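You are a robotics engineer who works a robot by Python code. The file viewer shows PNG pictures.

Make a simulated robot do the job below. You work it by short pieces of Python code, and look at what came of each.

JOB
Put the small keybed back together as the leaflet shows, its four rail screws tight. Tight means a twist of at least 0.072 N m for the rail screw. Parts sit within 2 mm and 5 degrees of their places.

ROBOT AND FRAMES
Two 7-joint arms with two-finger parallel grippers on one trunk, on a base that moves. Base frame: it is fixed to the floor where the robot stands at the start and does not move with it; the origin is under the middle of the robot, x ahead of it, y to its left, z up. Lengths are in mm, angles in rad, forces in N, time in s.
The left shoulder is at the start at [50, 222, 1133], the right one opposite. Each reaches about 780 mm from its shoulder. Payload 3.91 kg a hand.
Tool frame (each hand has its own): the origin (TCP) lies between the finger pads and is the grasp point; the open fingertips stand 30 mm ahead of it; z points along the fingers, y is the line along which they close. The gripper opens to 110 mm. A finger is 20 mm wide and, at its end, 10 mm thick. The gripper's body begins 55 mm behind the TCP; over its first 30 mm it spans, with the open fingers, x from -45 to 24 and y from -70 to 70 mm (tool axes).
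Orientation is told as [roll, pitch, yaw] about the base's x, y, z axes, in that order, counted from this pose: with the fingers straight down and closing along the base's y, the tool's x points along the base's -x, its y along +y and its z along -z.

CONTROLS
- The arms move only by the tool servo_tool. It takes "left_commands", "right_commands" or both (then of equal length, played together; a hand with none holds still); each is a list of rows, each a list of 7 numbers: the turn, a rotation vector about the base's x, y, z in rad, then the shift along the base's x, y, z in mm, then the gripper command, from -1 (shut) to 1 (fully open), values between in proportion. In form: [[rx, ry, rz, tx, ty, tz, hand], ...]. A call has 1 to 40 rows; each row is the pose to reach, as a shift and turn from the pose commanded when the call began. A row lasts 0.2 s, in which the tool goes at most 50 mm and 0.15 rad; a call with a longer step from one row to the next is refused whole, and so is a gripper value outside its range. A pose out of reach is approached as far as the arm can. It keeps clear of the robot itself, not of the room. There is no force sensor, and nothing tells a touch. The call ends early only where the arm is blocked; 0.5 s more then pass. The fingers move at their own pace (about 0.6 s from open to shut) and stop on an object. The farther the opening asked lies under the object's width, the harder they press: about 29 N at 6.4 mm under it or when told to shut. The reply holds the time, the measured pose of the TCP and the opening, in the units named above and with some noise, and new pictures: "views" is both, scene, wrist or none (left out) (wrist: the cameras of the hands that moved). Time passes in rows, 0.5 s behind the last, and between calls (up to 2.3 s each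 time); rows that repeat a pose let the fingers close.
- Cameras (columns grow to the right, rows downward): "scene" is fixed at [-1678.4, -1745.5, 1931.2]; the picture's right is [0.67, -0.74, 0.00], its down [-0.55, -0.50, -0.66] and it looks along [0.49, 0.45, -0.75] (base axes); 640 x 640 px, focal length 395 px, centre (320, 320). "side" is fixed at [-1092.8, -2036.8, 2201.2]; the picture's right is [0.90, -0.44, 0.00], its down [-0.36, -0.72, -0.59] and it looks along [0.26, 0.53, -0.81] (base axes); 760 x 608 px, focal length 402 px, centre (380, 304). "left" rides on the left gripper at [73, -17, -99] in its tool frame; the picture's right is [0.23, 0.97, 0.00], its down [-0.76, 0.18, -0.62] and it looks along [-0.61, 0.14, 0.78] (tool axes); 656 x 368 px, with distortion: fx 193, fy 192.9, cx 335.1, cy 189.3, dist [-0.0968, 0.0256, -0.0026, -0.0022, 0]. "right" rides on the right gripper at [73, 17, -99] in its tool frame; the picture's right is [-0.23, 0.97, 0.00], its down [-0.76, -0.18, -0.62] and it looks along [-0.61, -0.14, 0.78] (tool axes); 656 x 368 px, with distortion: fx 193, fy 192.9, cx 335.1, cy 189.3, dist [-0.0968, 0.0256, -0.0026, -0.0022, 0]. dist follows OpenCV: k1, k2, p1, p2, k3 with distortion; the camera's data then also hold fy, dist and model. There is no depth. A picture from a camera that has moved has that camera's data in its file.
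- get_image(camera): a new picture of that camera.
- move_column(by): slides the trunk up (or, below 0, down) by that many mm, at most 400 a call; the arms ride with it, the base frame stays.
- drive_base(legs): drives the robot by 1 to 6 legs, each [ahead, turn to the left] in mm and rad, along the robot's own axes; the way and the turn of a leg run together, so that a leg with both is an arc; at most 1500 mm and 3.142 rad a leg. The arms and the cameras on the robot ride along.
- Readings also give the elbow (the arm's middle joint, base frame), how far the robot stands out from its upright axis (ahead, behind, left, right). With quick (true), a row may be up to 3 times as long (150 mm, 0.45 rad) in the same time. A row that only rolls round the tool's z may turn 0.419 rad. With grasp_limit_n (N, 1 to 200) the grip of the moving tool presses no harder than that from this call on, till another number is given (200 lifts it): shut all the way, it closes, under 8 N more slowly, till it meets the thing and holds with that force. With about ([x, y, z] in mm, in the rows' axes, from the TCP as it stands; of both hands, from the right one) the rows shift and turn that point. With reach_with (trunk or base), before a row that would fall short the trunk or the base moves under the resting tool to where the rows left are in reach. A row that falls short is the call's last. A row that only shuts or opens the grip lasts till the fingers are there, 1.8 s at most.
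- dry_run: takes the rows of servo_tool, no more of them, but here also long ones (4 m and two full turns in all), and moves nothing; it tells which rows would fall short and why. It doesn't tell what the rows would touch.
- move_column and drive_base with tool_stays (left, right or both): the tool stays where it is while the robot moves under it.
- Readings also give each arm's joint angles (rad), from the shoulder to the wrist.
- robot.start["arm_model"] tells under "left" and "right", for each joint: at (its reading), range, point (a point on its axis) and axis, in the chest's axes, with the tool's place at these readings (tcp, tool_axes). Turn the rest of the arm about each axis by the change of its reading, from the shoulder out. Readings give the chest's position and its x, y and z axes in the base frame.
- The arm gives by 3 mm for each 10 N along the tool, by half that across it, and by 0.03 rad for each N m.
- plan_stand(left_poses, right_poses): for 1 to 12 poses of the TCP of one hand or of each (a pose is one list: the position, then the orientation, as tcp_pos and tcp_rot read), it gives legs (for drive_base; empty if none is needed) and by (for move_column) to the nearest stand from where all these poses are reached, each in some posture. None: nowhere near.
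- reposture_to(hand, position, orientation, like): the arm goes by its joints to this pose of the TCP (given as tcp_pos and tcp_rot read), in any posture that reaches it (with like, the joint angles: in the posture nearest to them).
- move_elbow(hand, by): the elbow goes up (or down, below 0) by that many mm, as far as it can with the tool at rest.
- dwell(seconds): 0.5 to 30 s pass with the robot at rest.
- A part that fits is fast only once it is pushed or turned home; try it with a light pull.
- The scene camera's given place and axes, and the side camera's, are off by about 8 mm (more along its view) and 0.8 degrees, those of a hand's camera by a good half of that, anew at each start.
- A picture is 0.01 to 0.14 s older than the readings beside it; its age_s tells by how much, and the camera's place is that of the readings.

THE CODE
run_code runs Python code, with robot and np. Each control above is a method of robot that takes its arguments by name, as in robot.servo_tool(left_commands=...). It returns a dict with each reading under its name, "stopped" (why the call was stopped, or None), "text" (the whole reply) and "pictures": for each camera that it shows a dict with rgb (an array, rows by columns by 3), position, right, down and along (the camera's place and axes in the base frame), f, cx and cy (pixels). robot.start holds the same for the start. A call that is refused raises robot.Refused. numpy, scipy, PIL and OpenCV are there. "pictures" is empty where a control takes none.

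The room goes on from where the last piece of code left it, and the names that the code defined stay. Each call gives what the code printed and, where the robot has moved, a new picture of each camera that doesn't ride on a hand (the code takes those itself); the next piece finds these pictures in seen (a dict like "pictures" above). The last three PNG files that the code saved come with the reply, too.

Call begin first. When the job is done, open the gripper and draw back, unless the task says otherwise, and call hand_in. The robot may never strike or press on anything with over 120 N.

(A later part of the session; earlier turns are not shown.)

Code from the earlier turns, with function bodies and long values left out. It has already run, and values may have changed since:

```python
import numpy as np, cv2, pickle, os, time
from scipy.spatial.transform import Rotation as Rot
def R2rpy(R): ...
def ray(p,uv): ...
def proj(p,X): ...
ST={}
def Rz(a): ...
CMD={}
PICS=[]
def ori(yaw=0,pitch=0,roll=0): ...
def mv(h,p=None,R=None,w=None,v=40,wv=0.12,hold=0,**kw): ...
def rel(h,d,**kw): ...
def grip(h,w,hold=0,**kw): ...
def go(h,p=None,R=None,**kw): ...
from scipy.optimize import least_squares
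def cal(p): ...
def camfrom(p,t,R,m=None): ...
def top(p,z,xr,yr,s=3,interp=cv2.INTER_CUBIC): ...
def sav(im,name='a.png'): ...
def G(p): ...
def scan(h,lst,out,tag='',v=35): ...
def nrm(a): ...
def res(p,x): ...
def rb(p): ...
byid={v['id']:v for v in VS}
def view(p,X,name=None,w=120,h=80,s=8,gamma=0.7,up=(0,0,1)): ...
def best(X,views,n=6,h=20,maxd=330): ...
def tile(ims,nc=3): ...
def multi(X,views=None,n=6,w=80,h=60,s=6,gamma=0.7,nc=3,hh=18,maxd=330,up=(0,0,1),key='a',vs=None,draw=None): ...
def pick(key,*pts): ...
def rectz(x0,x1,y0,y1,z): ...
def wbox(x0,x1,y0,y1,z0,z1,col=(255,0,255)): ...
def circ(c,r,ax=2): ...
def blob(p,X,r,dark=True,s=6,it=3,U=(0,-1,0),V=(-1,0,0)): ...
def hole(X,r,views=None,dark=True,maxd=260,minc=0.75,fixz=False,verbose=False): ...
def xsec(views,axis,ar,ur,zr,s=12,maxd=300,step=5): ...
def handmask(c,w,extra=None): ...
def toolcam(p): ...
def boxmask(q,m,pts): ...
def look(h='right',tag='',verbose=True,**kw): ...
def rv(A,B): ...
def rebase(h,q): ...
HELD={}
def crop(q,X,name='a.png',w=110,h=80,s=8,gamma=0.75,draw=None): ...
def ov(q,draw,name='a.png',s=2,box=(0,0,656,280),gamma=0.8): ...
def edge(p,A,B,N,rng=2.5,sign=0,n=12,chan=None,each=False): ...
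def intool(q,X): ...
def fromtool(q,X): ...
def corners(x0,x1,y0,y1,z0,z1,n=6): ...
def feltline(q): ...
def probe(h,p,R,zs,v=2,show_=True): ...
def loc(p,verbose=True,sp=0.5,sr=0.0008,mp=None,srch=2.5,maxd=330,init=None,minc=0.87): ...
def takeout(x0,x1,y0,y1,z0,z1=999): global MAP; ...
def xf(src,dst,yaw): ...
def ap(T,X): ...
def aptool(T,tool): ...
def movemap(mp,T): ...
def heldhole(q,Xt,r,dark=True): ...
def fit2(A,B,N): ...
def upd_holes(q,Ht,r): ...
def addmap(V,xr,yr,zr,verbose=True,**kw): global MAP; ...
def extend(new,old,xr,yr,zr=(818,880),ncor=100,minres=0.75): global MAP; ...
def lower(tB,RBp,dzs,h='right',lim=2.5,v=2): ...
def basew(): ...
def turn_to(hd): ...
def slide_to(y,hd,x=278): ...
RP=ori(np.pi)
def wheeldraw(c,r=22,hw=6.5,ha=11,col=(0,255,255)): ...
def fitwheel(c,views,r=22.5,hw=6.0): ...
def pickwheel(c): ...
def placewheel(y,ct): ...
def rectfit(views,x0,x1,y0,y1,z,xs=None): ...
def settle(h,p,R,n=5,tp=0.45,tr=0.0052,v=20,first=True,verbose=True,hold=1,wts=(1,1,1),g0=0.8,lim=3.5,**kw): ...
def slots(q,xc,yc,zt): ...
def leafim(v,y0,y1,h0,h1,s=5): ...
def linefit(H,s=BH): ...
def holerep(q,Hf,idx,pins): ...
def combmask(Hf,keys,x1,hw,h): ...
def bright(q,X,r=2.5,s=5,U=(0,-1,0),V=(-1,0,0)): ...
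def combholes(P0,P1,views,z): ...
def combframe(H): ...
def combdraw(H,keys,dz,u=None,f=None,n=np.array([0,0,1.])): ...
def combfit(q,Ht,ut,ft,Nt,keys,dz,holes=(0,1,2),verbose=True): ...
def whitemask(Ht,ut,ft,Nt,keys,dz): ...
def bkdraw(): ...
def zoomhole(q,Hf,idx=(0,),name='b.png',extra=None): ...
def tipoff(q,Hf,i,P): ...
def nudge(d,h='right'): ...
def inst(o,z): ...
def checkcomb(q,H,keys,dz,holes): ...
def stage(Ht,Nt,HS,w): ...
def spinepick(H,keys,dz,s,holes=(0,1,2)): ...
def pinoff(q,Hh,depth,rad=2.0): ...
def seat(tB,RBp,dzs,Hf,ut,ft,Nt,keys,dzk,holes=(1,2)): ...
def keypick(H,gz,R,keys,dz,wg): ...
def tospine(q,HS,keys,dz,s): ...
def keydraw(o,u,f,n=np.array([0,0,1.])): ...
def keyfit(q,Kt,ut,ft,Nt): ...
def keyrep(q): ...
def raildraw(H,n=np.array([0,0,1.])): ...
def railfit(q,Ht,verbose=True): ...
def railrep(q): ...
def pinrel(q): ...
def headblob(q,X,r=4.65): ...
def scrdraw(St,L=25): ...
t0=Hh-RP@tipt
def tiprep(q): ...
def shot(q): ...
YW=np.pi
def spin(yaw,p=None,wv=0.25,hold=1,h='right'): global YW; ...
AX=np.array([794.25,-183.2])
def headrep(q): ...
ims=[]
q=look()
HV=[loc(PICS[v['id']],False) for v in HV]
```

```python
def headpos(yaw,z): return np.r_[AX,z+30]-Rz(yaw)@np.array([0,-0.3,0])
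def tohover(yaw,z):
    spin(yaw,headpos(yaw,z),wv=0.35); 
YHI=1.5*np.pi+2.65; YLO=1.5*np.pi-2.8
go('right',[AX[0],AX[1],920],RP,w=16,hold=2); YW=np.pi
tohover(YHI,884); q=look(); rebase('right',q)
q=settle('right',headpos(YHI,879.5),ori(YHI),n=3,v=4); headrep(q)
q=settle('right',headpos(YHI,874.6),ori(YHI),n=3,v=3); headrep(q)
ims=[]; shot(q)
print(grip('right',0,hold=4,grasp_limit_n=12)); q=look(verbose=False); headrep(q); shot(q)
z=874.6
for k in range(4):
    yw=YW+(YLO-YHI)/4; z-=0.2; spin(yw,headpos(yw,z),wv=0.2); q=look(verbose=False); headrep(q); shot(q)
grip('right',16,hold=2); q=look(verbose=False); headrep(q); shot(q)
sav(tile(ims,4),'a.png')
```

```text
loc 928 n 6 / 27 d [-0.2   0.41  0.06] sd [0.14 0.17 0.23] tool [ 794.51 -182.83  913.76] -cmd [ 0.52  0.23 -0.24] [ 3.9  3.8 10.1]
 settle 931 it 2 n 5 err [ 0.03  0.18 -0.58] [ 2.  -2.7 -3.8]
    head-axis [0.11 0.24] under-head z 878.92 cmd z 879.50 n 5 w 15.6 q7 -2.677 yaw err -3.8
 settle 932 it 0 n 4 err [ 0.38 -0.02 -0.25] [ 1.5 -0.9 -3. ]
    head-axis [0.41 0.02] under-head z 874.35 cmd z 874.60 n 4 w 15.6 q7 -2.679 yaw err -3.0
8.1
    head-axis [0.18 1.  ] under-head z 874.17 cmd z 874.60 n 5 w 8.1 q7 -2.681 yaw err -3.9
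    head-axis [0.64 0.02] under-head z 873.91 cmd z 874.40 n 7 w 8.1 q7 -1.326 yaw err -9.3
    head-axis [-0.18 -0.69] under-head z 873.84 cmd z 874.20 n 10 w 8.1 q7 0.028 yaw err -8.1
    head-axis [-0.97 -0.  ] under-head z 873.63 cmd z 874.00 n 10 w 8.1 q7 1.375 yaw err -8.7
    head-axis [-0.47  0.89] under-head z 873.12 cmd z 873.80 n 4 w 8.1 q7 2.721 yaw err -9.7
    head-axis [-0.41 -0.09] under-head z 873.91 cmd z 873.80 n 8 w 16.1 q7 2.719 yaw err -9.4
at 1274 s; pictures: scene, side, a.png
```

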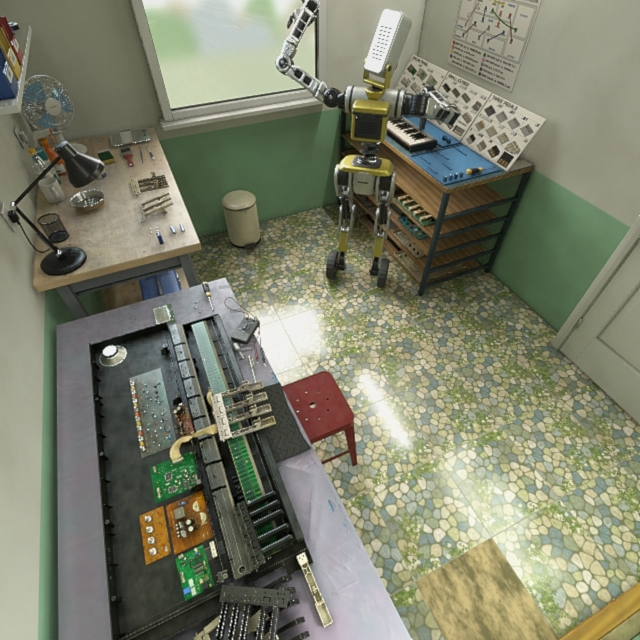

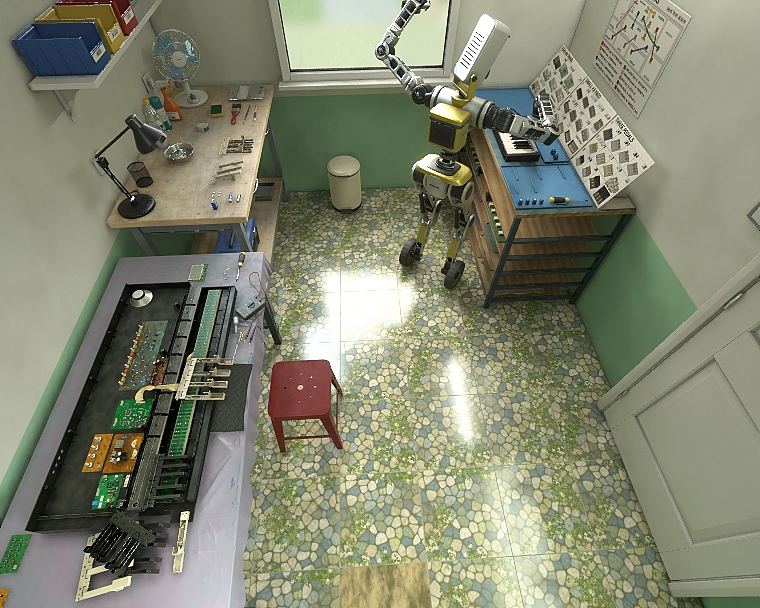

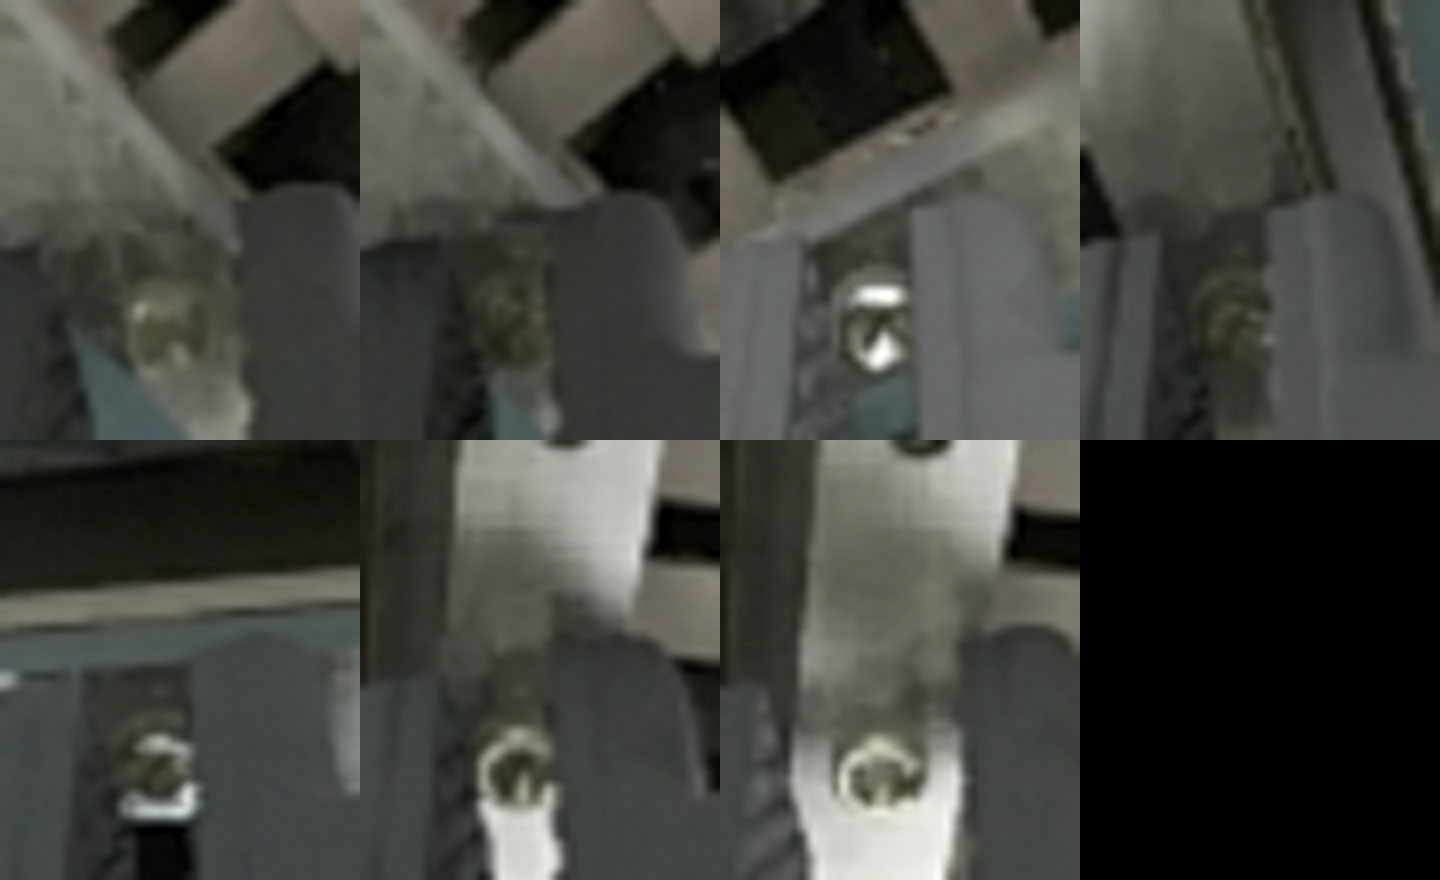

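```python
def cross(q,X):
    X=np.array(X,float); uv,r,e,Y=blob(q,X,4.4,dark=None); t=np.linspace(0,2*np.pi,72,endpoint=False); rr=np.arange(1.2,3.0,0.2)
    best_=None
    for dx in np.arange(-0.9,0.91,0.15):
        for dy in np.arange(-0.9,0.91,0.15):
            P=X+[dx,dy,0]+np.stack([np.cos(t)[:,None]*rr,np.sin(t)[:,None]*rr,0*t[:,None]*rr],-1); u=proj(q,P).astype(np.float32)
            I=cv2.remap(G(q),u[...,0],u[...,1],cv2.INTER_CUBIC).mean(1); c=(I*np.exp(-4j*t)).mean()
            if best_ is None or abs(c)>best_[0]: best_=(abs(c),(-np.degrees(np.angle(c))/4)%90,X[0]+dx,X[1]+dy)
    return np.round(best_,2)
TOPS=[]
def topview(zh=877):
    global YW
    rel('right',[0,0,12],v=6)
    spin(np.pi,[AX[0]-20,AX[1],918],wv=0.35)
    mv('right',[AX[0]-68,AX[1]+17,912],RP,v=25,hold=1); q=look(verbose=False); c=cross(q,[*AX,zh]); print('  cross',c,'n',q['nloc'])
    im=top(q,zh,(AX[0]-9,AX[0]+9),(AX[1]-9,AX[1]+9),16)[:288,:288]; TOPS.append(im); return q,c
def stroke(z0,dz,N,y1=None,y0=None,n=2,verbose=True):
    y0=YHI if y0 is None else y0; y1=YLO if y1 is None else y1
    mv('right',[AX[0],AX[1],916],None,v=25,w=16); tohover(y0,884)
    q=look(verbose=False); rebase('right',q)
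    q=settle('right',headpos(y0,z0+5),ori(y0),n=2,v=4,verbose=False)
    q=settle('right',headpos(y0,z0),ori(y0),n=3,v=3,verbose=False); headrep(q)
    grip('right',0,hold=4,grasp_limit_n=N); q=look(verbose=False); headrep(q)
    for k in range(n):
        yw=y0+(y1-y0)*(k+1)/n; spin(yw,headpos(yw,z0-dz*(k+1)/n),wv=0.2); q=look(verbose=False); headrep(q)
    qa=[q,look(verbose=False)]
    grip('right',16,hold=2); qb=[look(verbose=False),look(verbose=False)]; headrep(qb[0])
    return qa,qb
topview(877)
qa,qb=stroke(873.6,0.8,12)
topview(876.3)
sav(np.hstack(TOPS),'a.png')
```

```text
Traceback (most recent call last):
  File "code177", line 29, in <module>
    topview(877)
    ~~~~~~~^^^^^
  File "code177", line 14, in topview
    spin(np.pi,[AX[0]-20,AX[1],918],wv=0.35)
    ~~~~^^^^^^^^^^^^^^^^^^^^^^^^^^^^^^^^^^^^
  File "code173", line 7, in spin
    d=(yaw-y0)/n; mv(h,p0+(p-p0)*i/n,Rz(d)@CMD[h][1],wv=wv,hold=hold if i==n else 0); YW=y0+d*i
                  ~~^^^^^^^^^^^^^^^^^^^^^^^^^^^^^^^^^^^^^^^^^^^^^^^^^^^^^^^^^^^^^^^^
Refused: row 1 steps farther than a row can; nothing moved
at 1275 s; pictures: scene, side
```

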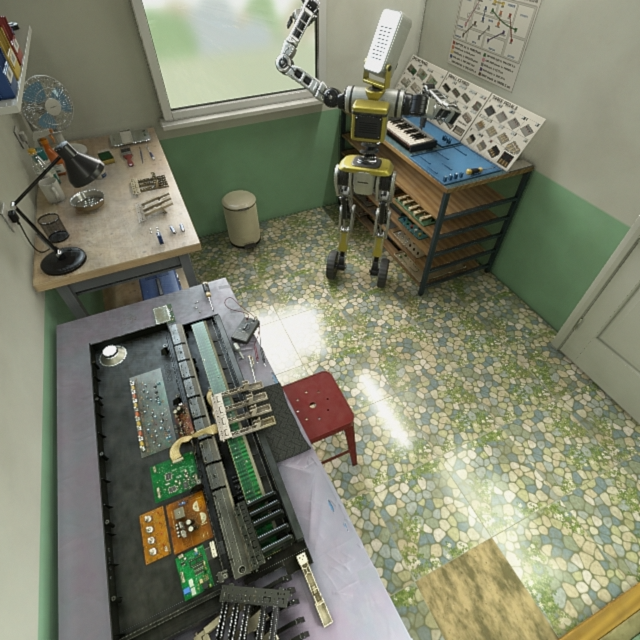

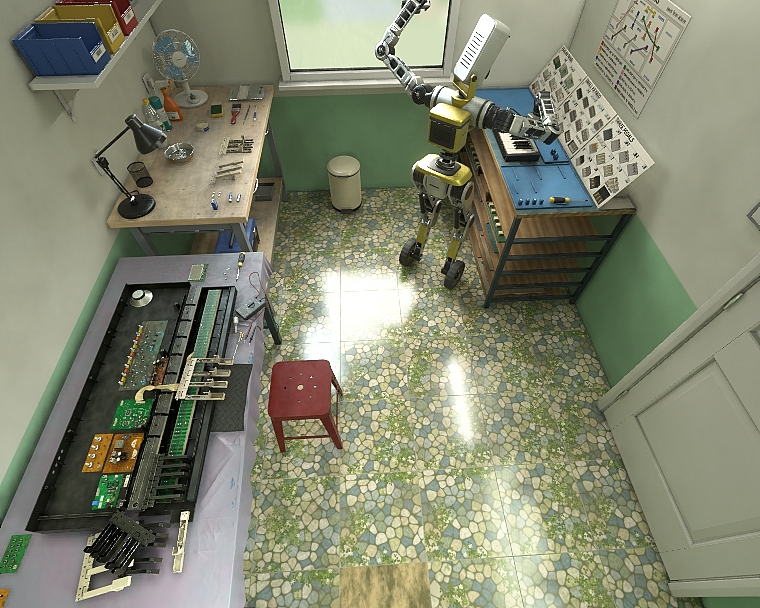

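```python
def topview(zh=877):
    global YW
    p=CMD['right'][0]; mv('right',[p[0],p[1],916],None,v=6)
    spin(np.pi,None,wv=0.35,hold=0)
    mv('right',[AX[0]-68,AX[1]+17,914],RP,v=25,hold=1); q=look(verbose=False); c=cross(q,[*AX,zh]); print('  cross',c,'n',q['nloc'])
    im=top(q,zh,(AX[0]-9,AX[0]+9),(AX[1]-9,AX[1]+9),16)[:288,:288]; TOPS.append(im); return q,c
def tohover(yaw,z):
    spin(yaw,None,wv=0.35,hold=0); mv('right',headpos(yaw,z),None,hold=1)
topview(877)
qa,qb=stroke(873.6,0.8,12)
topview(876.3)
sav(np.hstack(TOPS),'a.png')
```

```text
cross [  23.75   69.02  794.1  -183.05] n 22
    head-axis [-0.37 -0.34] under-head z 873.67 cmd z 873.60 n 5 w 16.1 q7 -2.684 yaw err 0.5
    head-axis [-0.5  -0.19] under-head z 873.81 cmd z 873.60 n 6 w 7.8 q7 -2.688 yaw err 2.8
    head-axis [-0.18  0.33] under-head z 873.21 cmd z 873.20 n 8 w 7.9 q7 0.009 yaw err 5.6
    head-axis [ 0.06 -0.38] under-head z 873.37 cmd z 872.80 n 3 w 7.9 q7 2.704 yaw err 0.6
    head-axis [ 0.18 -0.26] under-head z 873.41 cmd z 872.80 n 4 w 16.2 q7 2.704 yaw err -0.3
  cross [  27.58   35.87  794.25 -183.05] n 23
at 1298 s; pictures: scene, side, a.png
```

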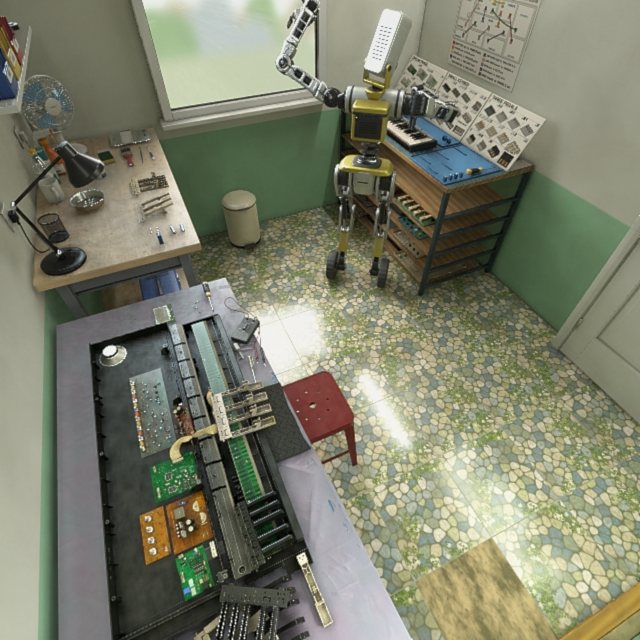

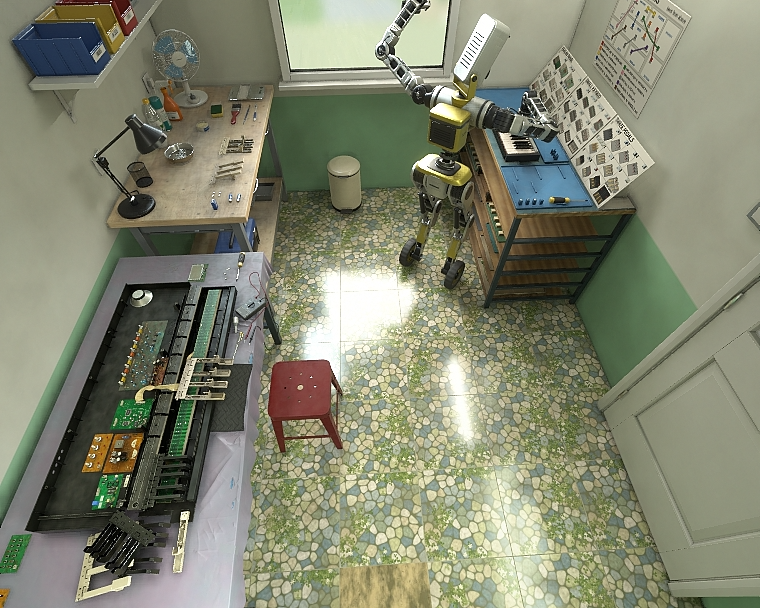

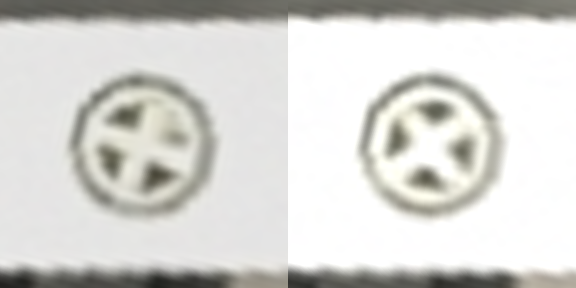

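```python
def relyaw(qa,qb):
    """yaw of the camera in pictures qb against qa, from the whole background (mrad); plus the shift"""
    out=[]
    for a in qa:
        for b in qb:
            m=(a['mask']>0)&(b['mask']>0); m=cv2.erode(m.astype(np.uint8)*255,np.ones((15,15),np.uint8))
            ga,gb=G(a).astype(np.uint8),G(b).astype(np.uint8)
            p0=cv2.goodFeaturesToTrack(ga,400,0.01,6,mask=m,blockSize=5)
            p1,st,er=cv2.calcOpticalFlowPyrLK(ga,gb,p0,None,winSize=(15,15),maxLevel=1,criteria=(3,40,0.002)); p0=p0[st[:,0]>0,0];p1=p1[st[:,0]>0,0]
            d=ray(a,p0); c=a['position']
            t=(864-c[2])/np.minimum(d[:,2],-1e-3); X=c+d*t[:,None]
            n=np.array([1,0,-0.577]); tl=((np.array([998,0,834])-c)@n)/np.maximum(d@n,1e-3); tb=(824-c[2])/np.minimum(d[:,2],-1e-3); Xb=c+d*tb[:,None]
            onk=(X[:,0]>620)&(X[:,0]<811)&(X[:,1]>-340)&(X[:,1]<96); onb=(Xb[:,0]>575)&(Xb[:,0]<995)&(Xb[:,1]>-770); onl=(~onk)&(~onb)&(d@n>0.05)&(tl<700)
            T=np.where(onk,t,np.where(onb,tb,np.where(onl,tl,1200.))); X=c+d*T[:,None]
            t0_,R0_=a['tool']
            f=lambda x:((proj(camfrom(a,t0_+x[3:],Rot.from_rotvec(x[:3]).as_matrix()@R0_),X)-p1)/0.1).ravel()
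            r=least_squares(lambda x:np.nan_to_num(f(x)),np.zeros(6),x_scale=[1e-3]*3+[1]*3,loss='cauchy'); out.append(np.r_[r.x[:3]*1000,r.x[3:],len(X)])
    return np.array(out).round(2)
print(relyaw(qa,qb))
qa,qb=stroke(873.1,0.3,12); print(relyaw(qa,qb))
topview(875.8)
sav(np.hstack(TOPS),'a.png')
```

```text
[[ -0.25  -0.17  -4.85   0.02  -0.07  -0.06 345.  ]
 [ -0.09  -0.12  -4.82   0.05  -0.08  -0.07 345.  ]
 [ -0.11  -0.11  -4.82   0.05  -0.08  -0.06 346.  ]
 [ -0.05  -0.07  -4.78   0.07  -0.09  -0.08 344.  ]]
    head-axis [-0.27  1.21] under-head z 872.79 cmd z 873.10 n 6 w 16.2 q7 -2.686 yaw err -0.1
    head-axis [0.16 1.03] under-head z 872.58 cmd z 873.10 n 5 w 8.2 q7 -2.686 yaw err -0.7
    head-axis [-0.15 -0.76] under-head z 872.29 cmd z 872.95 n 9 w 8.2 q7 0.019 yaw err -3.5
    head-axis [-0.42  0.86] under-head z 871.83 cmd z 872.80 n 6 w 8.3 q7 2.688 yaw err 0.5
    head-axis [-0.39  0.93] under-head z 871.73 cmd z 872.80 n 6 w 16.1 q7 2.69 yaw err 0.5
[[  0.61  -0.18  -0.45   0.05   0.05  -0.3  331.  ]
 [  0.62  -0.26  -0.49   0.04   0.04  -0.28 331.  ]
 [  0.65  -0.19  -0.44   0.05   0.05  -0.31 327.  ]
 [  0.62  -0.28  -0.46   0.04   0.04  -0.3  327.  ]]
  cross [  23.59    1.52  794.4  -183.05] n 20
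at 1318 s; pictures: scene, side, a.png
```

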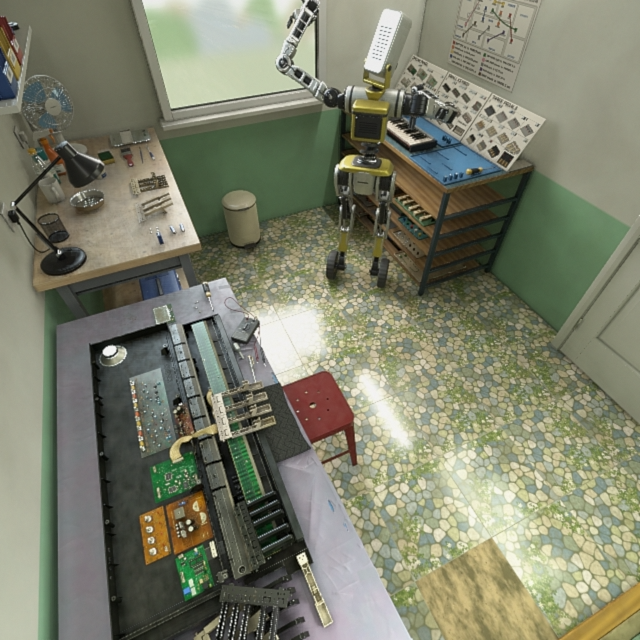

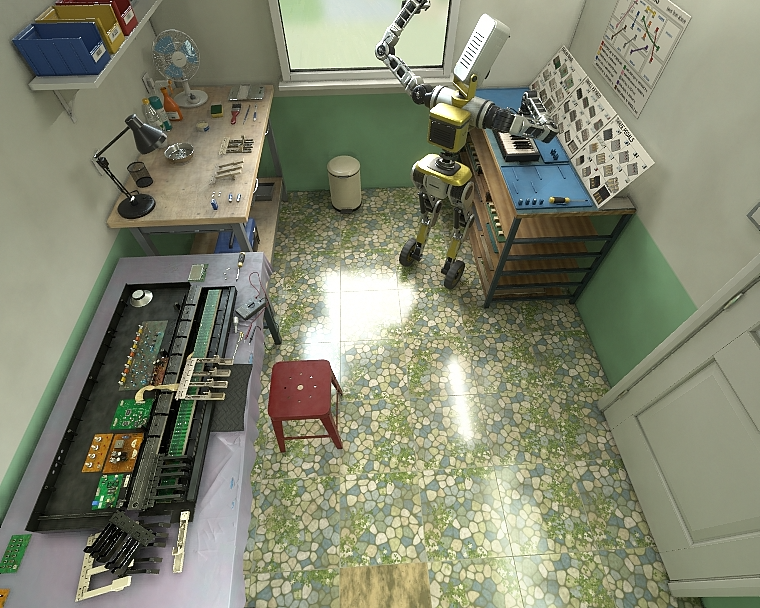

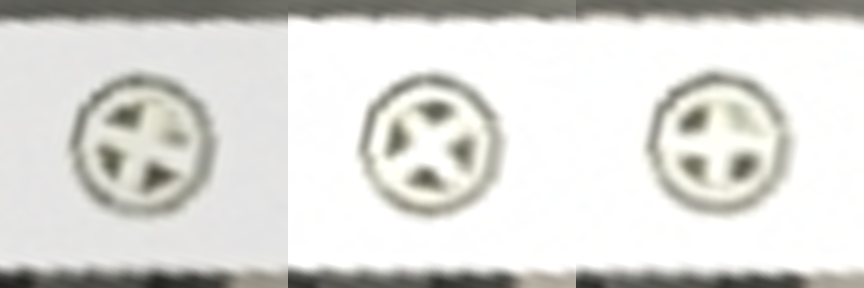

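```python
AX=np.array([794.25,-183.05])
qa,qb=stroke(872.9,0.0,12); print(relyaw(qa[:1],qb[:1]))
topview(875.6)
sav(np.hstack(TOPS),'a.png')
```

```text
head-axis [-0.37 -0.22] under-head z 872.78 cmd z 872.90 n 2 w 16.1 q7 -2.684 yaw err -1.7
    head-axis [-0.48 -0.17] under-head z 872.92 cmd z 872.90 n 4 w 8.0 q7 -2.686 yaw err -1.5
    head-axis [0.19 0.24] under-head z 873.31 cmd z 872.90 n 8 w 7.4 q7 0.017 yaw err -0.2
    head-axis [-0.   -0.18] under-head z 872.76 cmd z 872.90 n 6 w 7.7 q7 2.691 yaw err -1.5
    head-axis [-0.44 -1.02] under-head z 872.63 cmd z 872.90 n 4 w 15.3 q7 2.693 yaw err -1.6
[[  4.31   3.25  -1.12  -0.25  -1.15  -0.14 348.  ]]
  cross [  27.48   47.1   794.25 -183.05] n 21
at 1338 s; pictures: scene, side, a.png
```

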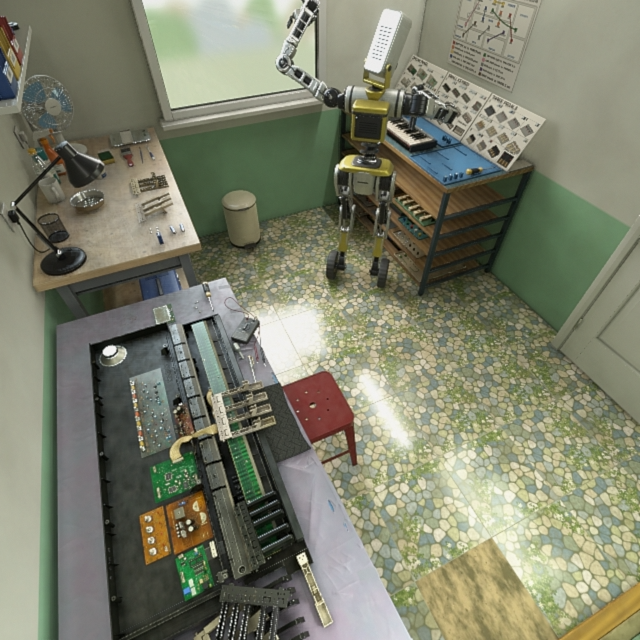

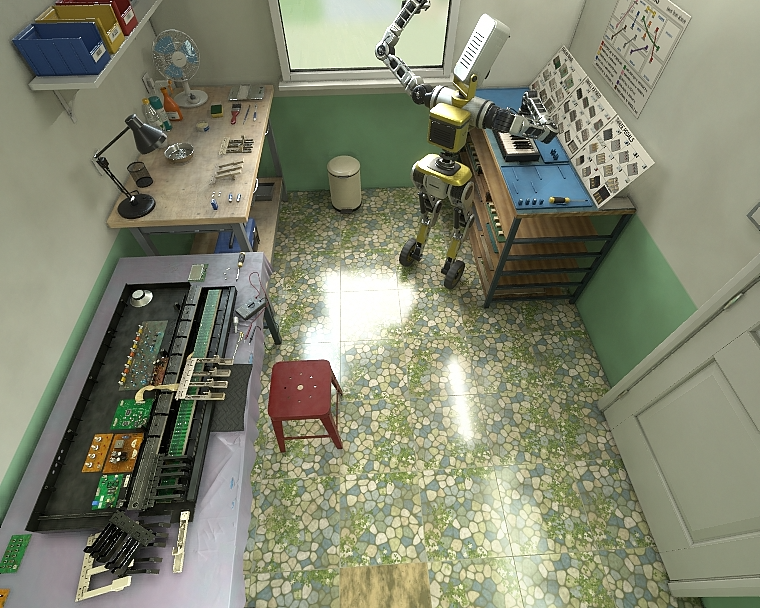

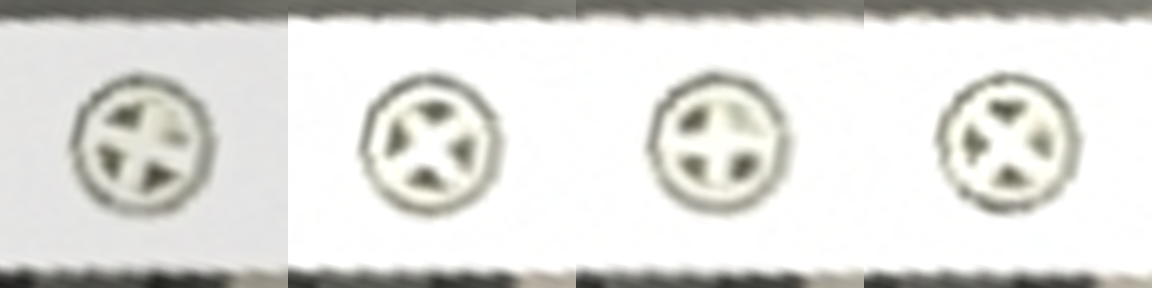

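```python
qa,qb=stroke(872.6,0.0,12,y0=1.5*np.pi-0.3,y1=np.pi,n=2); print(relyaw(qa[:1],qb[:1]))
topview(875.6)
sav(np.hstack(TOPS[-4:]),'a.png')
```

```text
head-axis [0.24 0.54] under-head z 872.68 cmd z 872.60 n 10 w 15.3 q7 0.241 yaw err -1.9
    head-axis [0.3  0.57] under-head z 872.84 cmd z 872.60 n 9 w 7.6 q7 0.241 yaw err -2.0
    head-axis [0.35 0.19] under-head z 872.56 cmd z 872.60 n 8 w 7.6 q7 0.871 yaw err -5.1
    head-axis [ 0.02 -0.2 ] under-head z 872.63 cmd z 872.60 n 11 w 7.7 q7 1.489 yaw err -2.0
    head-axis [-0.59  1.49] under-head z 873.90 cmd z 872.60 n 9 w 15.8 q7 1.494 yaw err -4.3
[[  7.72  -4.27  -3.46  -0.86   1.45   1.2  141.  ]]
  cross [  24.33   71.51  794.25 -183.2 ] n 21
at 1352 s; pictures: scene, side, a.png
```

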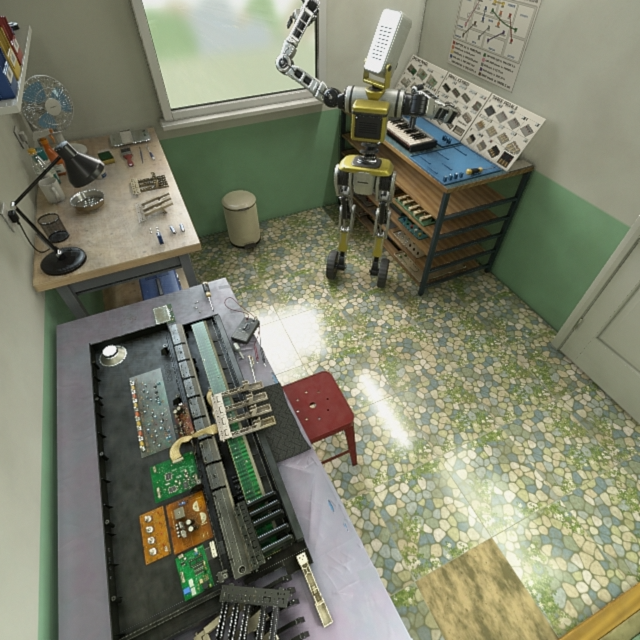

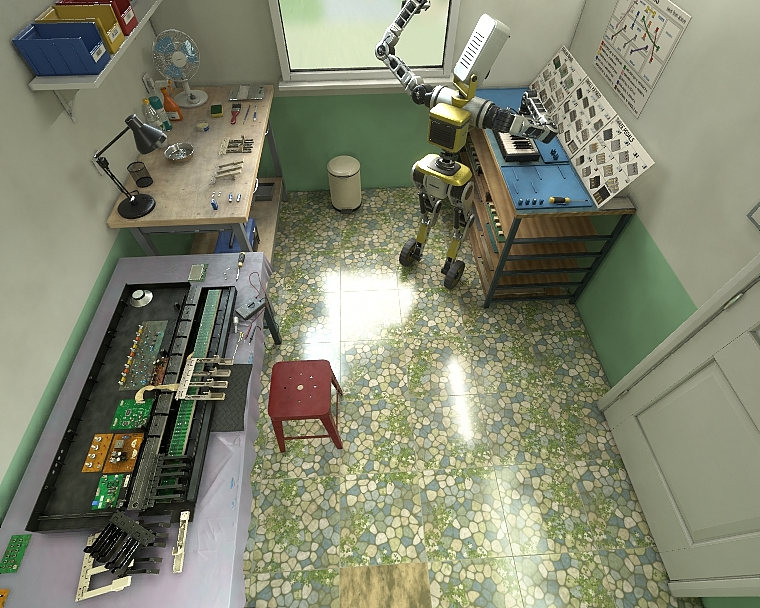

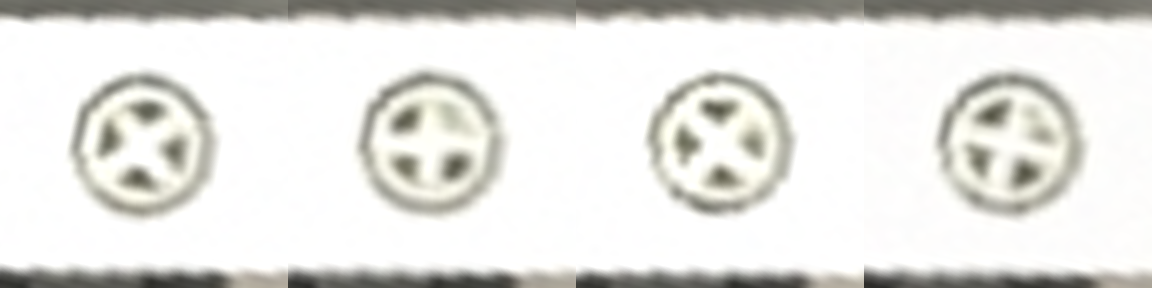

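```python
mv('right',[AX[0],AX[1],914],RP,w=0,hold=3)
def touchz(xy,z0,R=RP,n=6):
    q=settle('right',[xy[0],xy[1],z0+30+3],R,n=2,v=4,verbose=False); zs=[]
    for k in range(n):
        mv('right',[xy[0],xy[1],z0+30+1-1.0*k],R,v=1.5,hold=1); q=look(verbose=False); zs.append((z0+1-1.0*k,round(float(q['tool'][0][2]-30),2),q['nloc']))
        if zs[-1][1]-zs[-1][0]>1.9: break
    mv('right',[xy[0],xy[1],z0+30+10],R,v=5); print('touch',np.round(xy,1),zs); return zs[-1][1]
a=touchz(AX,876.3); mv('right',[AX[0],AX[1]+20,916],RP); b=touchz(AX+[0,20],872.3); print(a-b)
```

```text
touch [ 794.2 -183. ] [(877.3, 877.64, 12), (876.3, 876.48, 12), (875.3, 875.75, 10), (874.3, 875.77, 8), (873.3, 875.75, 8)]
touch [ 794.2 -163. ] [(873.3, 874.01, 10), (872.3, 872.88, 9), (871.3, 871.94, 11), (870.3, 871.92, 10), (869.3, 871.92, 10)]
3.830000000000041
at 1363 s; pictures: scene, side
```

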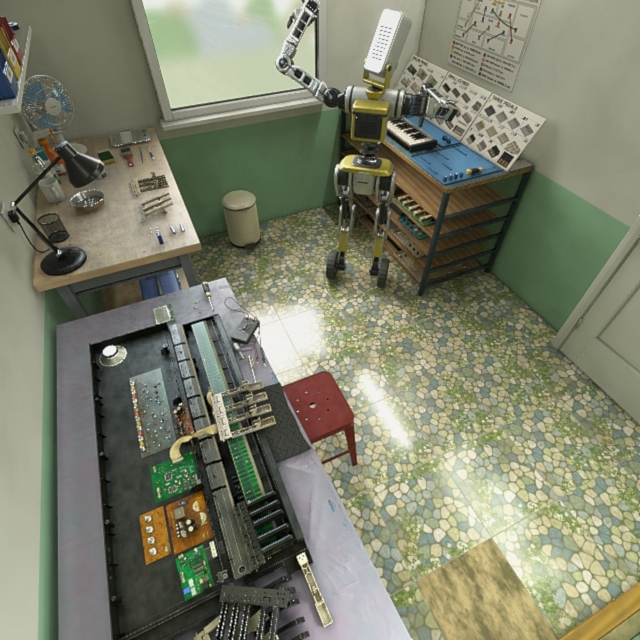

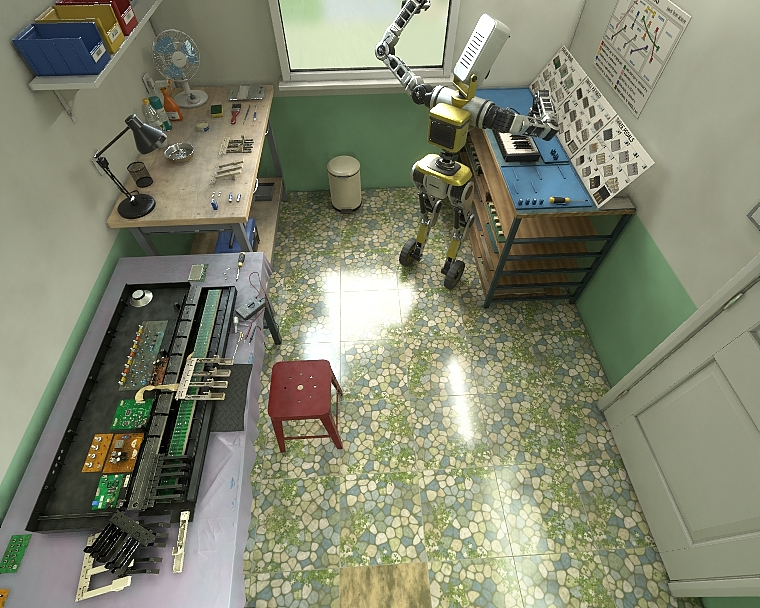

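```python
for k in range(2):
    qa,qb=stroke(872.4,0.0,12,y0=np.pi+1.0,y1=np.pi,n=1); print(relyaw(qa[:1],qb[:1]))
    topview(875.6)
sav(np.hstack(TOPS[-4:]),'a.png')
```

```text
head-axis [-0.03  0.13] under-head z 871.79 cmd z 872.40 n 10 w 15.8 q7 0.501 yaw err -1.8
    head-axis [-0.18  0.03] under-head z 871.75 cmd z 872.40 n 10 w 8.2 q7 0.506 yaw err -4.2
    head-axis [-0.26 -0.06] under-head z 872.19 cmd z 872.40 n 9 w 8.2 q7 1.494 yaw err -5.5
    head-axis [-0.73  1.61] under-head z 871.96 cmd z 872.40 n 8 w 16.1 q7 1.489 yaw err -0.3
[[ -1.75  -0.88   5.7   -0.44   1.83  -0.04 151.  ]]
  cross [  22.37   72.31  794.25 -183.05] n 20
    head-axis [0.02 0.08] under-head z 871.99 cmd z 872.40 n 9 w 16.1 q7 0.503 yaw err -2.8
    head-axis [-0.08  0.19] under-head z 872.06 cmd z 872.40 n 10 w 8.3 q7 0.504 yaw err -2.5
    head-axis [-0.15 -0.1 ] under-head z 872.74 cmd z 872.40 n 9 w 7.9 q7 1.492 yaw err 1.0
    head-axis [-0.17  0.04] under-head z 872.74 cmd z 872.40 n 9 w 15.9 q7 1.492 yaw err -0.1
[[ -0.31  -0.17  -1.99  -0.01   0.03  -0.01 161.  ]]
  cross [  25.52   57.49  794.25 -183.05] n 21
at 1386 s; pictures: scene, side, a.png
```

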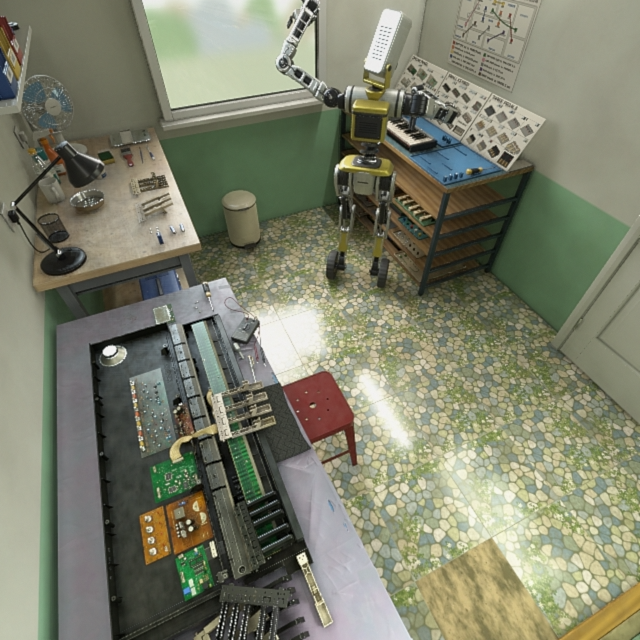

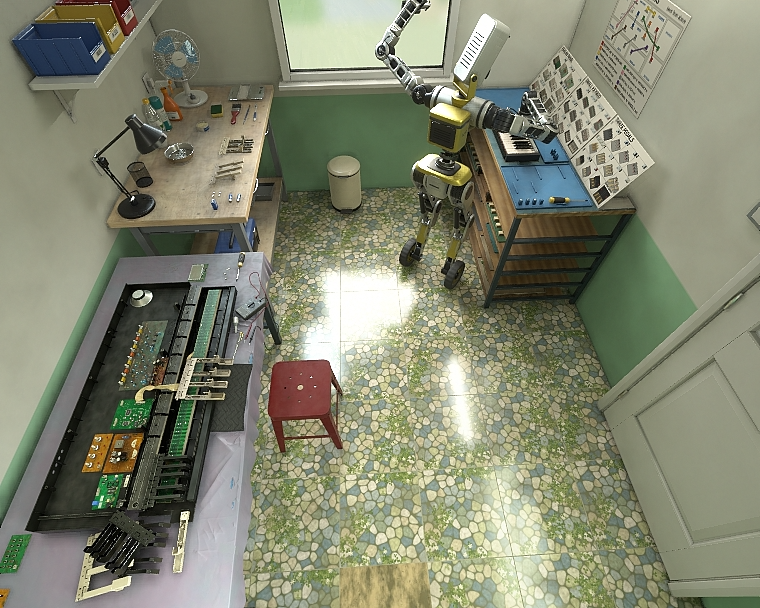

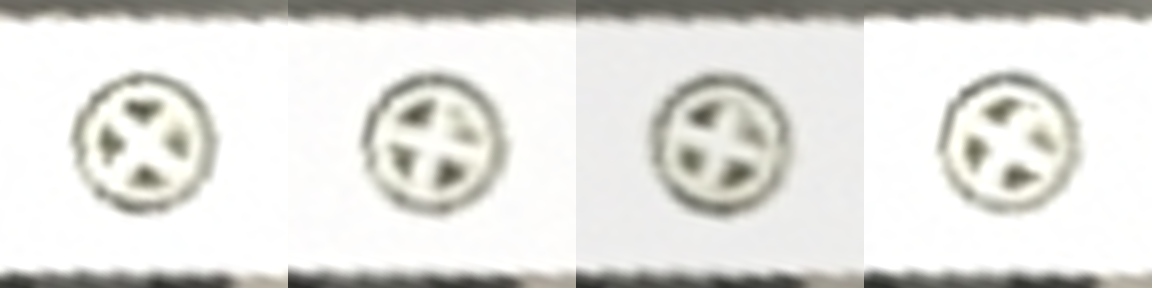

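```python
def tighten(N,z0=872.4,y0=np.pi+1.0,y1=np.pi,back=False):
    mv('right',[AX[0],AX[1],916],None,v=25,w=16); tohover(y0,884)
    q=look(verbose=False); rebase('right',q)
    q=settle('right',headpos(y0,z0+5),ori(y0),n=2,v=4,verbose=False)
    q=settle('right',headpos(y0,z0),ori(y0),n=3,v=3,verbose=False); headrep(q)
    grip('right',0,hold=4,grasp_limit_n=N)
    spin(y1,headpos(y1,z0),wv=0.1,hold=2); qa=[look(verbose=False)]; headrep(qa[0])
    grip('right',0,hold=2); qm=[look(verbose=False)]
    grip('right',16,hold=2); qb=[look(verbose=False)]
    grip('right',16,hold=2); qc=[look(verbose=False)]
    print('  hold',relyaw(qa,qm)[0][:6],'\n  release',relyaw(qm,qb)[0][:6],'\n  after',relyaw(qb,qc)[0][:6])
    return topview(875.6)
tighten(22); tighten(22)
sav(np.hstack(TOPS[-4:]),'a.png')
```

```text
head-axis [-0.04 -0.  ] under-head z 872.30 cmd z 872.40 n 9 w 15.9 q7 0.503 yaw err 1.3
    head-axis [ 0.53 -0.11] under-head z 872.77 cmd z 872.40 n 10 w 7.6 q7 1.492 yaw err -5.1
  hold [-0.72 -0.19 -0.53  0.02  0.05  0.04] 
  release [ 6.77  4.    6.56 -0.01  0.42 -0.97] 
  after [ 0.36 -0.13 -0.24  0.15 -0.17 -0.05]
  cross [  27.82   50.18  794.25 -183.05] n 22
    head-axis [-0.29 -0.83] under-head z 872.33 cmd z 872.40 n 11 w 15.4 q7 0.506 yaw err -1.6
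    head-axis [-1.05 -0.11] under-head z 873.06 cmd z 872.40 n 9 w 7.5 q7 1.492 yaw err 0.0
  hold [ 0.14  0.44 -0.66  0.01  0.01  0.01] 
  release [-0.31 -0.84 -1.42  0.53 -1.66 -1.12] 
  after [ 0.37 -0.12  1.08 -0.13  0.24  0.2 ]
  cross [  26.35   47.49  794.25 -183.05] n 23
at 1414 s; pictures: scene, side, a.png
```

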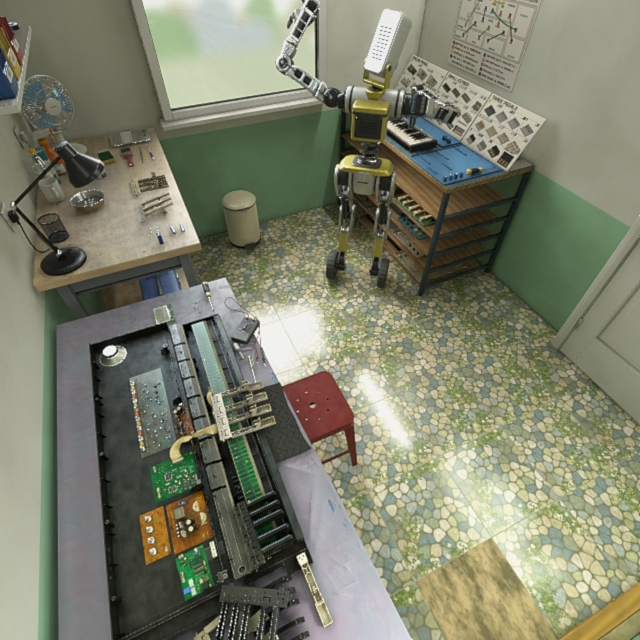

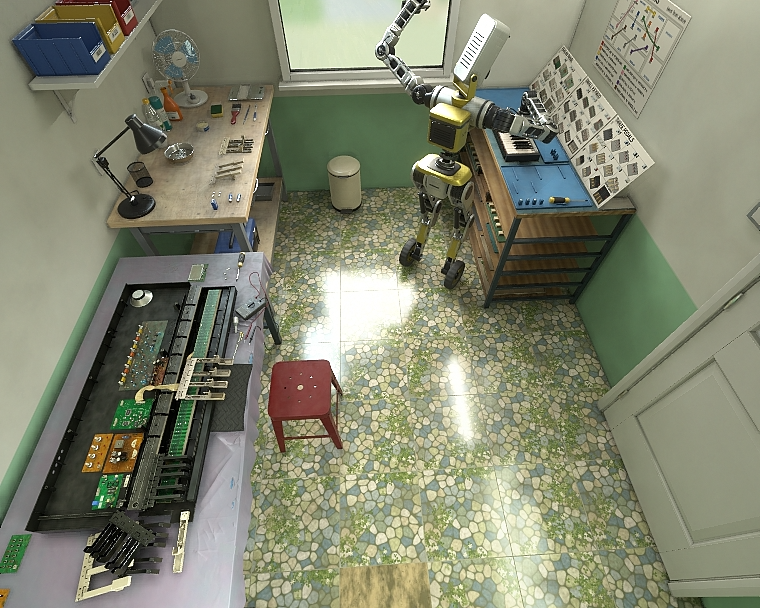

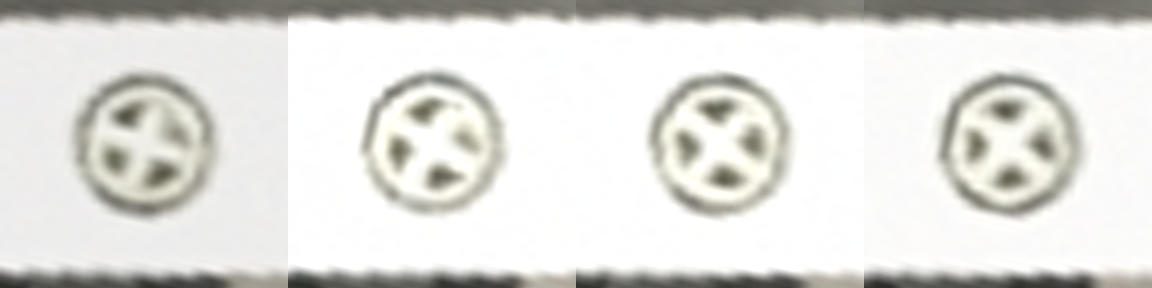

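```python
def sliptest(N,z0,steps,sign):
    mv('right',[AX[0],AX[1],916],None,v=25,w=16); tohover(np.pi,884)
    q=look(verbose=False); rebase('right',q)
    q=settle('right',headpos(np.pi,z0+5),RP,n=2,v=4,verbose=False)
    q=settle('right',headpos(np.pi,z0),RP,n=3,v=3,verbose=False); z00=q['tool'][0][2]
    grip('right',0,hold=6,grasp_limit_n=N); q=look(verbose=False); z1=q['tool'][0][2]; print('N',N,'start',round(z00-30,2),round(z1-30,2),'w',ST['right_width'])
    for d in steps:
        mv('right',headpos(np.pi,z0+sign*d),RP,v=1,hold=1); q=look(verbose=False); m=sign*(q['tool'][0][2]-z00)
        print('   cmd',d,'moved',round(m,2),'raw',round(sign*(q['tcp'][0][2]-z00),2),'force ~%.1f N'%((d-m)/0.3),'w',ST['right_width'])
        if m>1.1: break
    mv('right',headpos(np.pi,z0+sign*max(0,m)),RP,v=2); grip('right',16,hold=2); mv('right',headpos(np.pi,884),RP,v=5)
sliptest(12,873.5,np.arange(1,10.1,1),-1)
sliptest(8,872.3,np.arange(1,6.1,1),1)
```

```text
N 12 start 873.54 873.52 w 7.5
   cmd 1.0 moved 0.01 raw 0.84 force ~3.3 N w 7.5
   cmd 2.0 moved -0.03 raw 0.84 force ~6.8 N w 7.5
   cmd 3.0 moved 0.19 raw 0.94 force ~9.4 N w 7.5
   cmd 4.0 moved 0.24 raw 1.04 force ~12.5 N w 7.5
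   cmd 5.0 moved 0.36 raw 1.04 force ~15.5 N w 7.5
   cmd 6.0 moved 0.69 raw 0.84 force ~17.7 N w 7.7
   cmd 7.0 moved 0.75 raw 0.94 force ~20.8 N w 7.8
   cmd 8.0 moved 0.82 raw 0.94 force ~23.9 N w 7.8
   cmd 9.0 moved 0.87 raw 1.04 force ~27.1 N w 7.8
   cmd 10.0 moved 0.87 raw 1.04 force ~30.4 N w 7.8
N 8 start 872.17 872.08 w 8.1
   cmd 1.0 moved -0.01 raw 0.33 force ~3.4 N w 8.1
   cmd 2.0 moved -0.08 raw 0.33 force ~6.9 N w 8.1
   cmd 3.0 moved 0.06 raw 0.33 force ~9.8 N w 8.1
   cmd 4.0 moved 0.38 raw 0.43 force ~12.1 N w 8.1
   cmd 5.0 moved 5.0 raw 5.53 force ~0.0 N w 0.2
at 1441 s; pictures: scene, side
```

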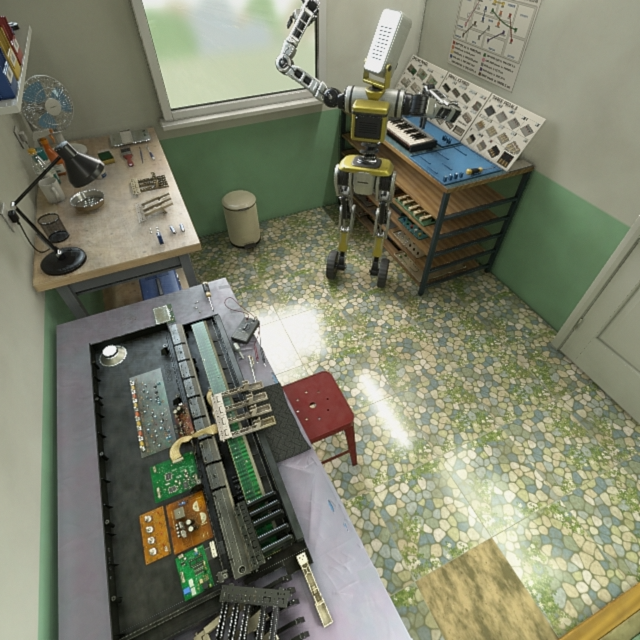

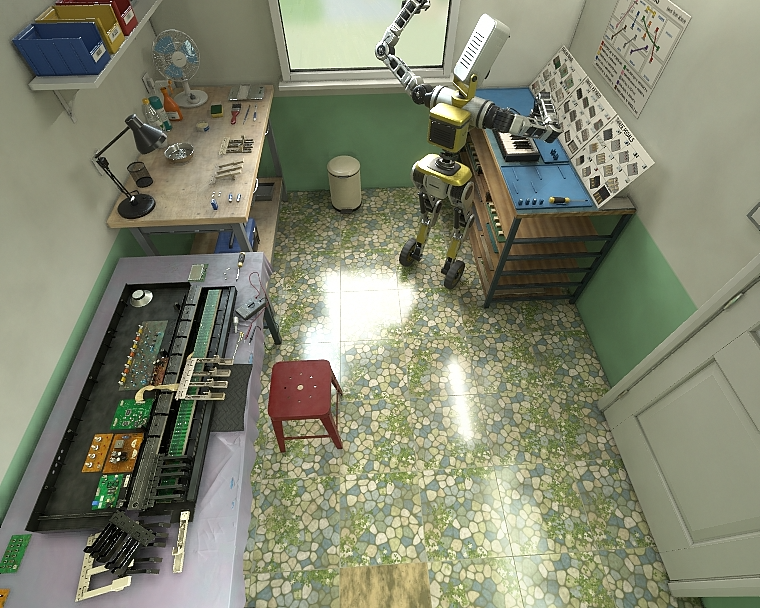

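```python
a=leafim(cal(PICS[7]),110,-110,345,0,3.2); b=leafim(cal(PICS[9]),-100,-340,345,0,3.2)
sav(np.hstack([a,b]),'a.png')
```

```text
at 1441 s; pictures: a.png
```

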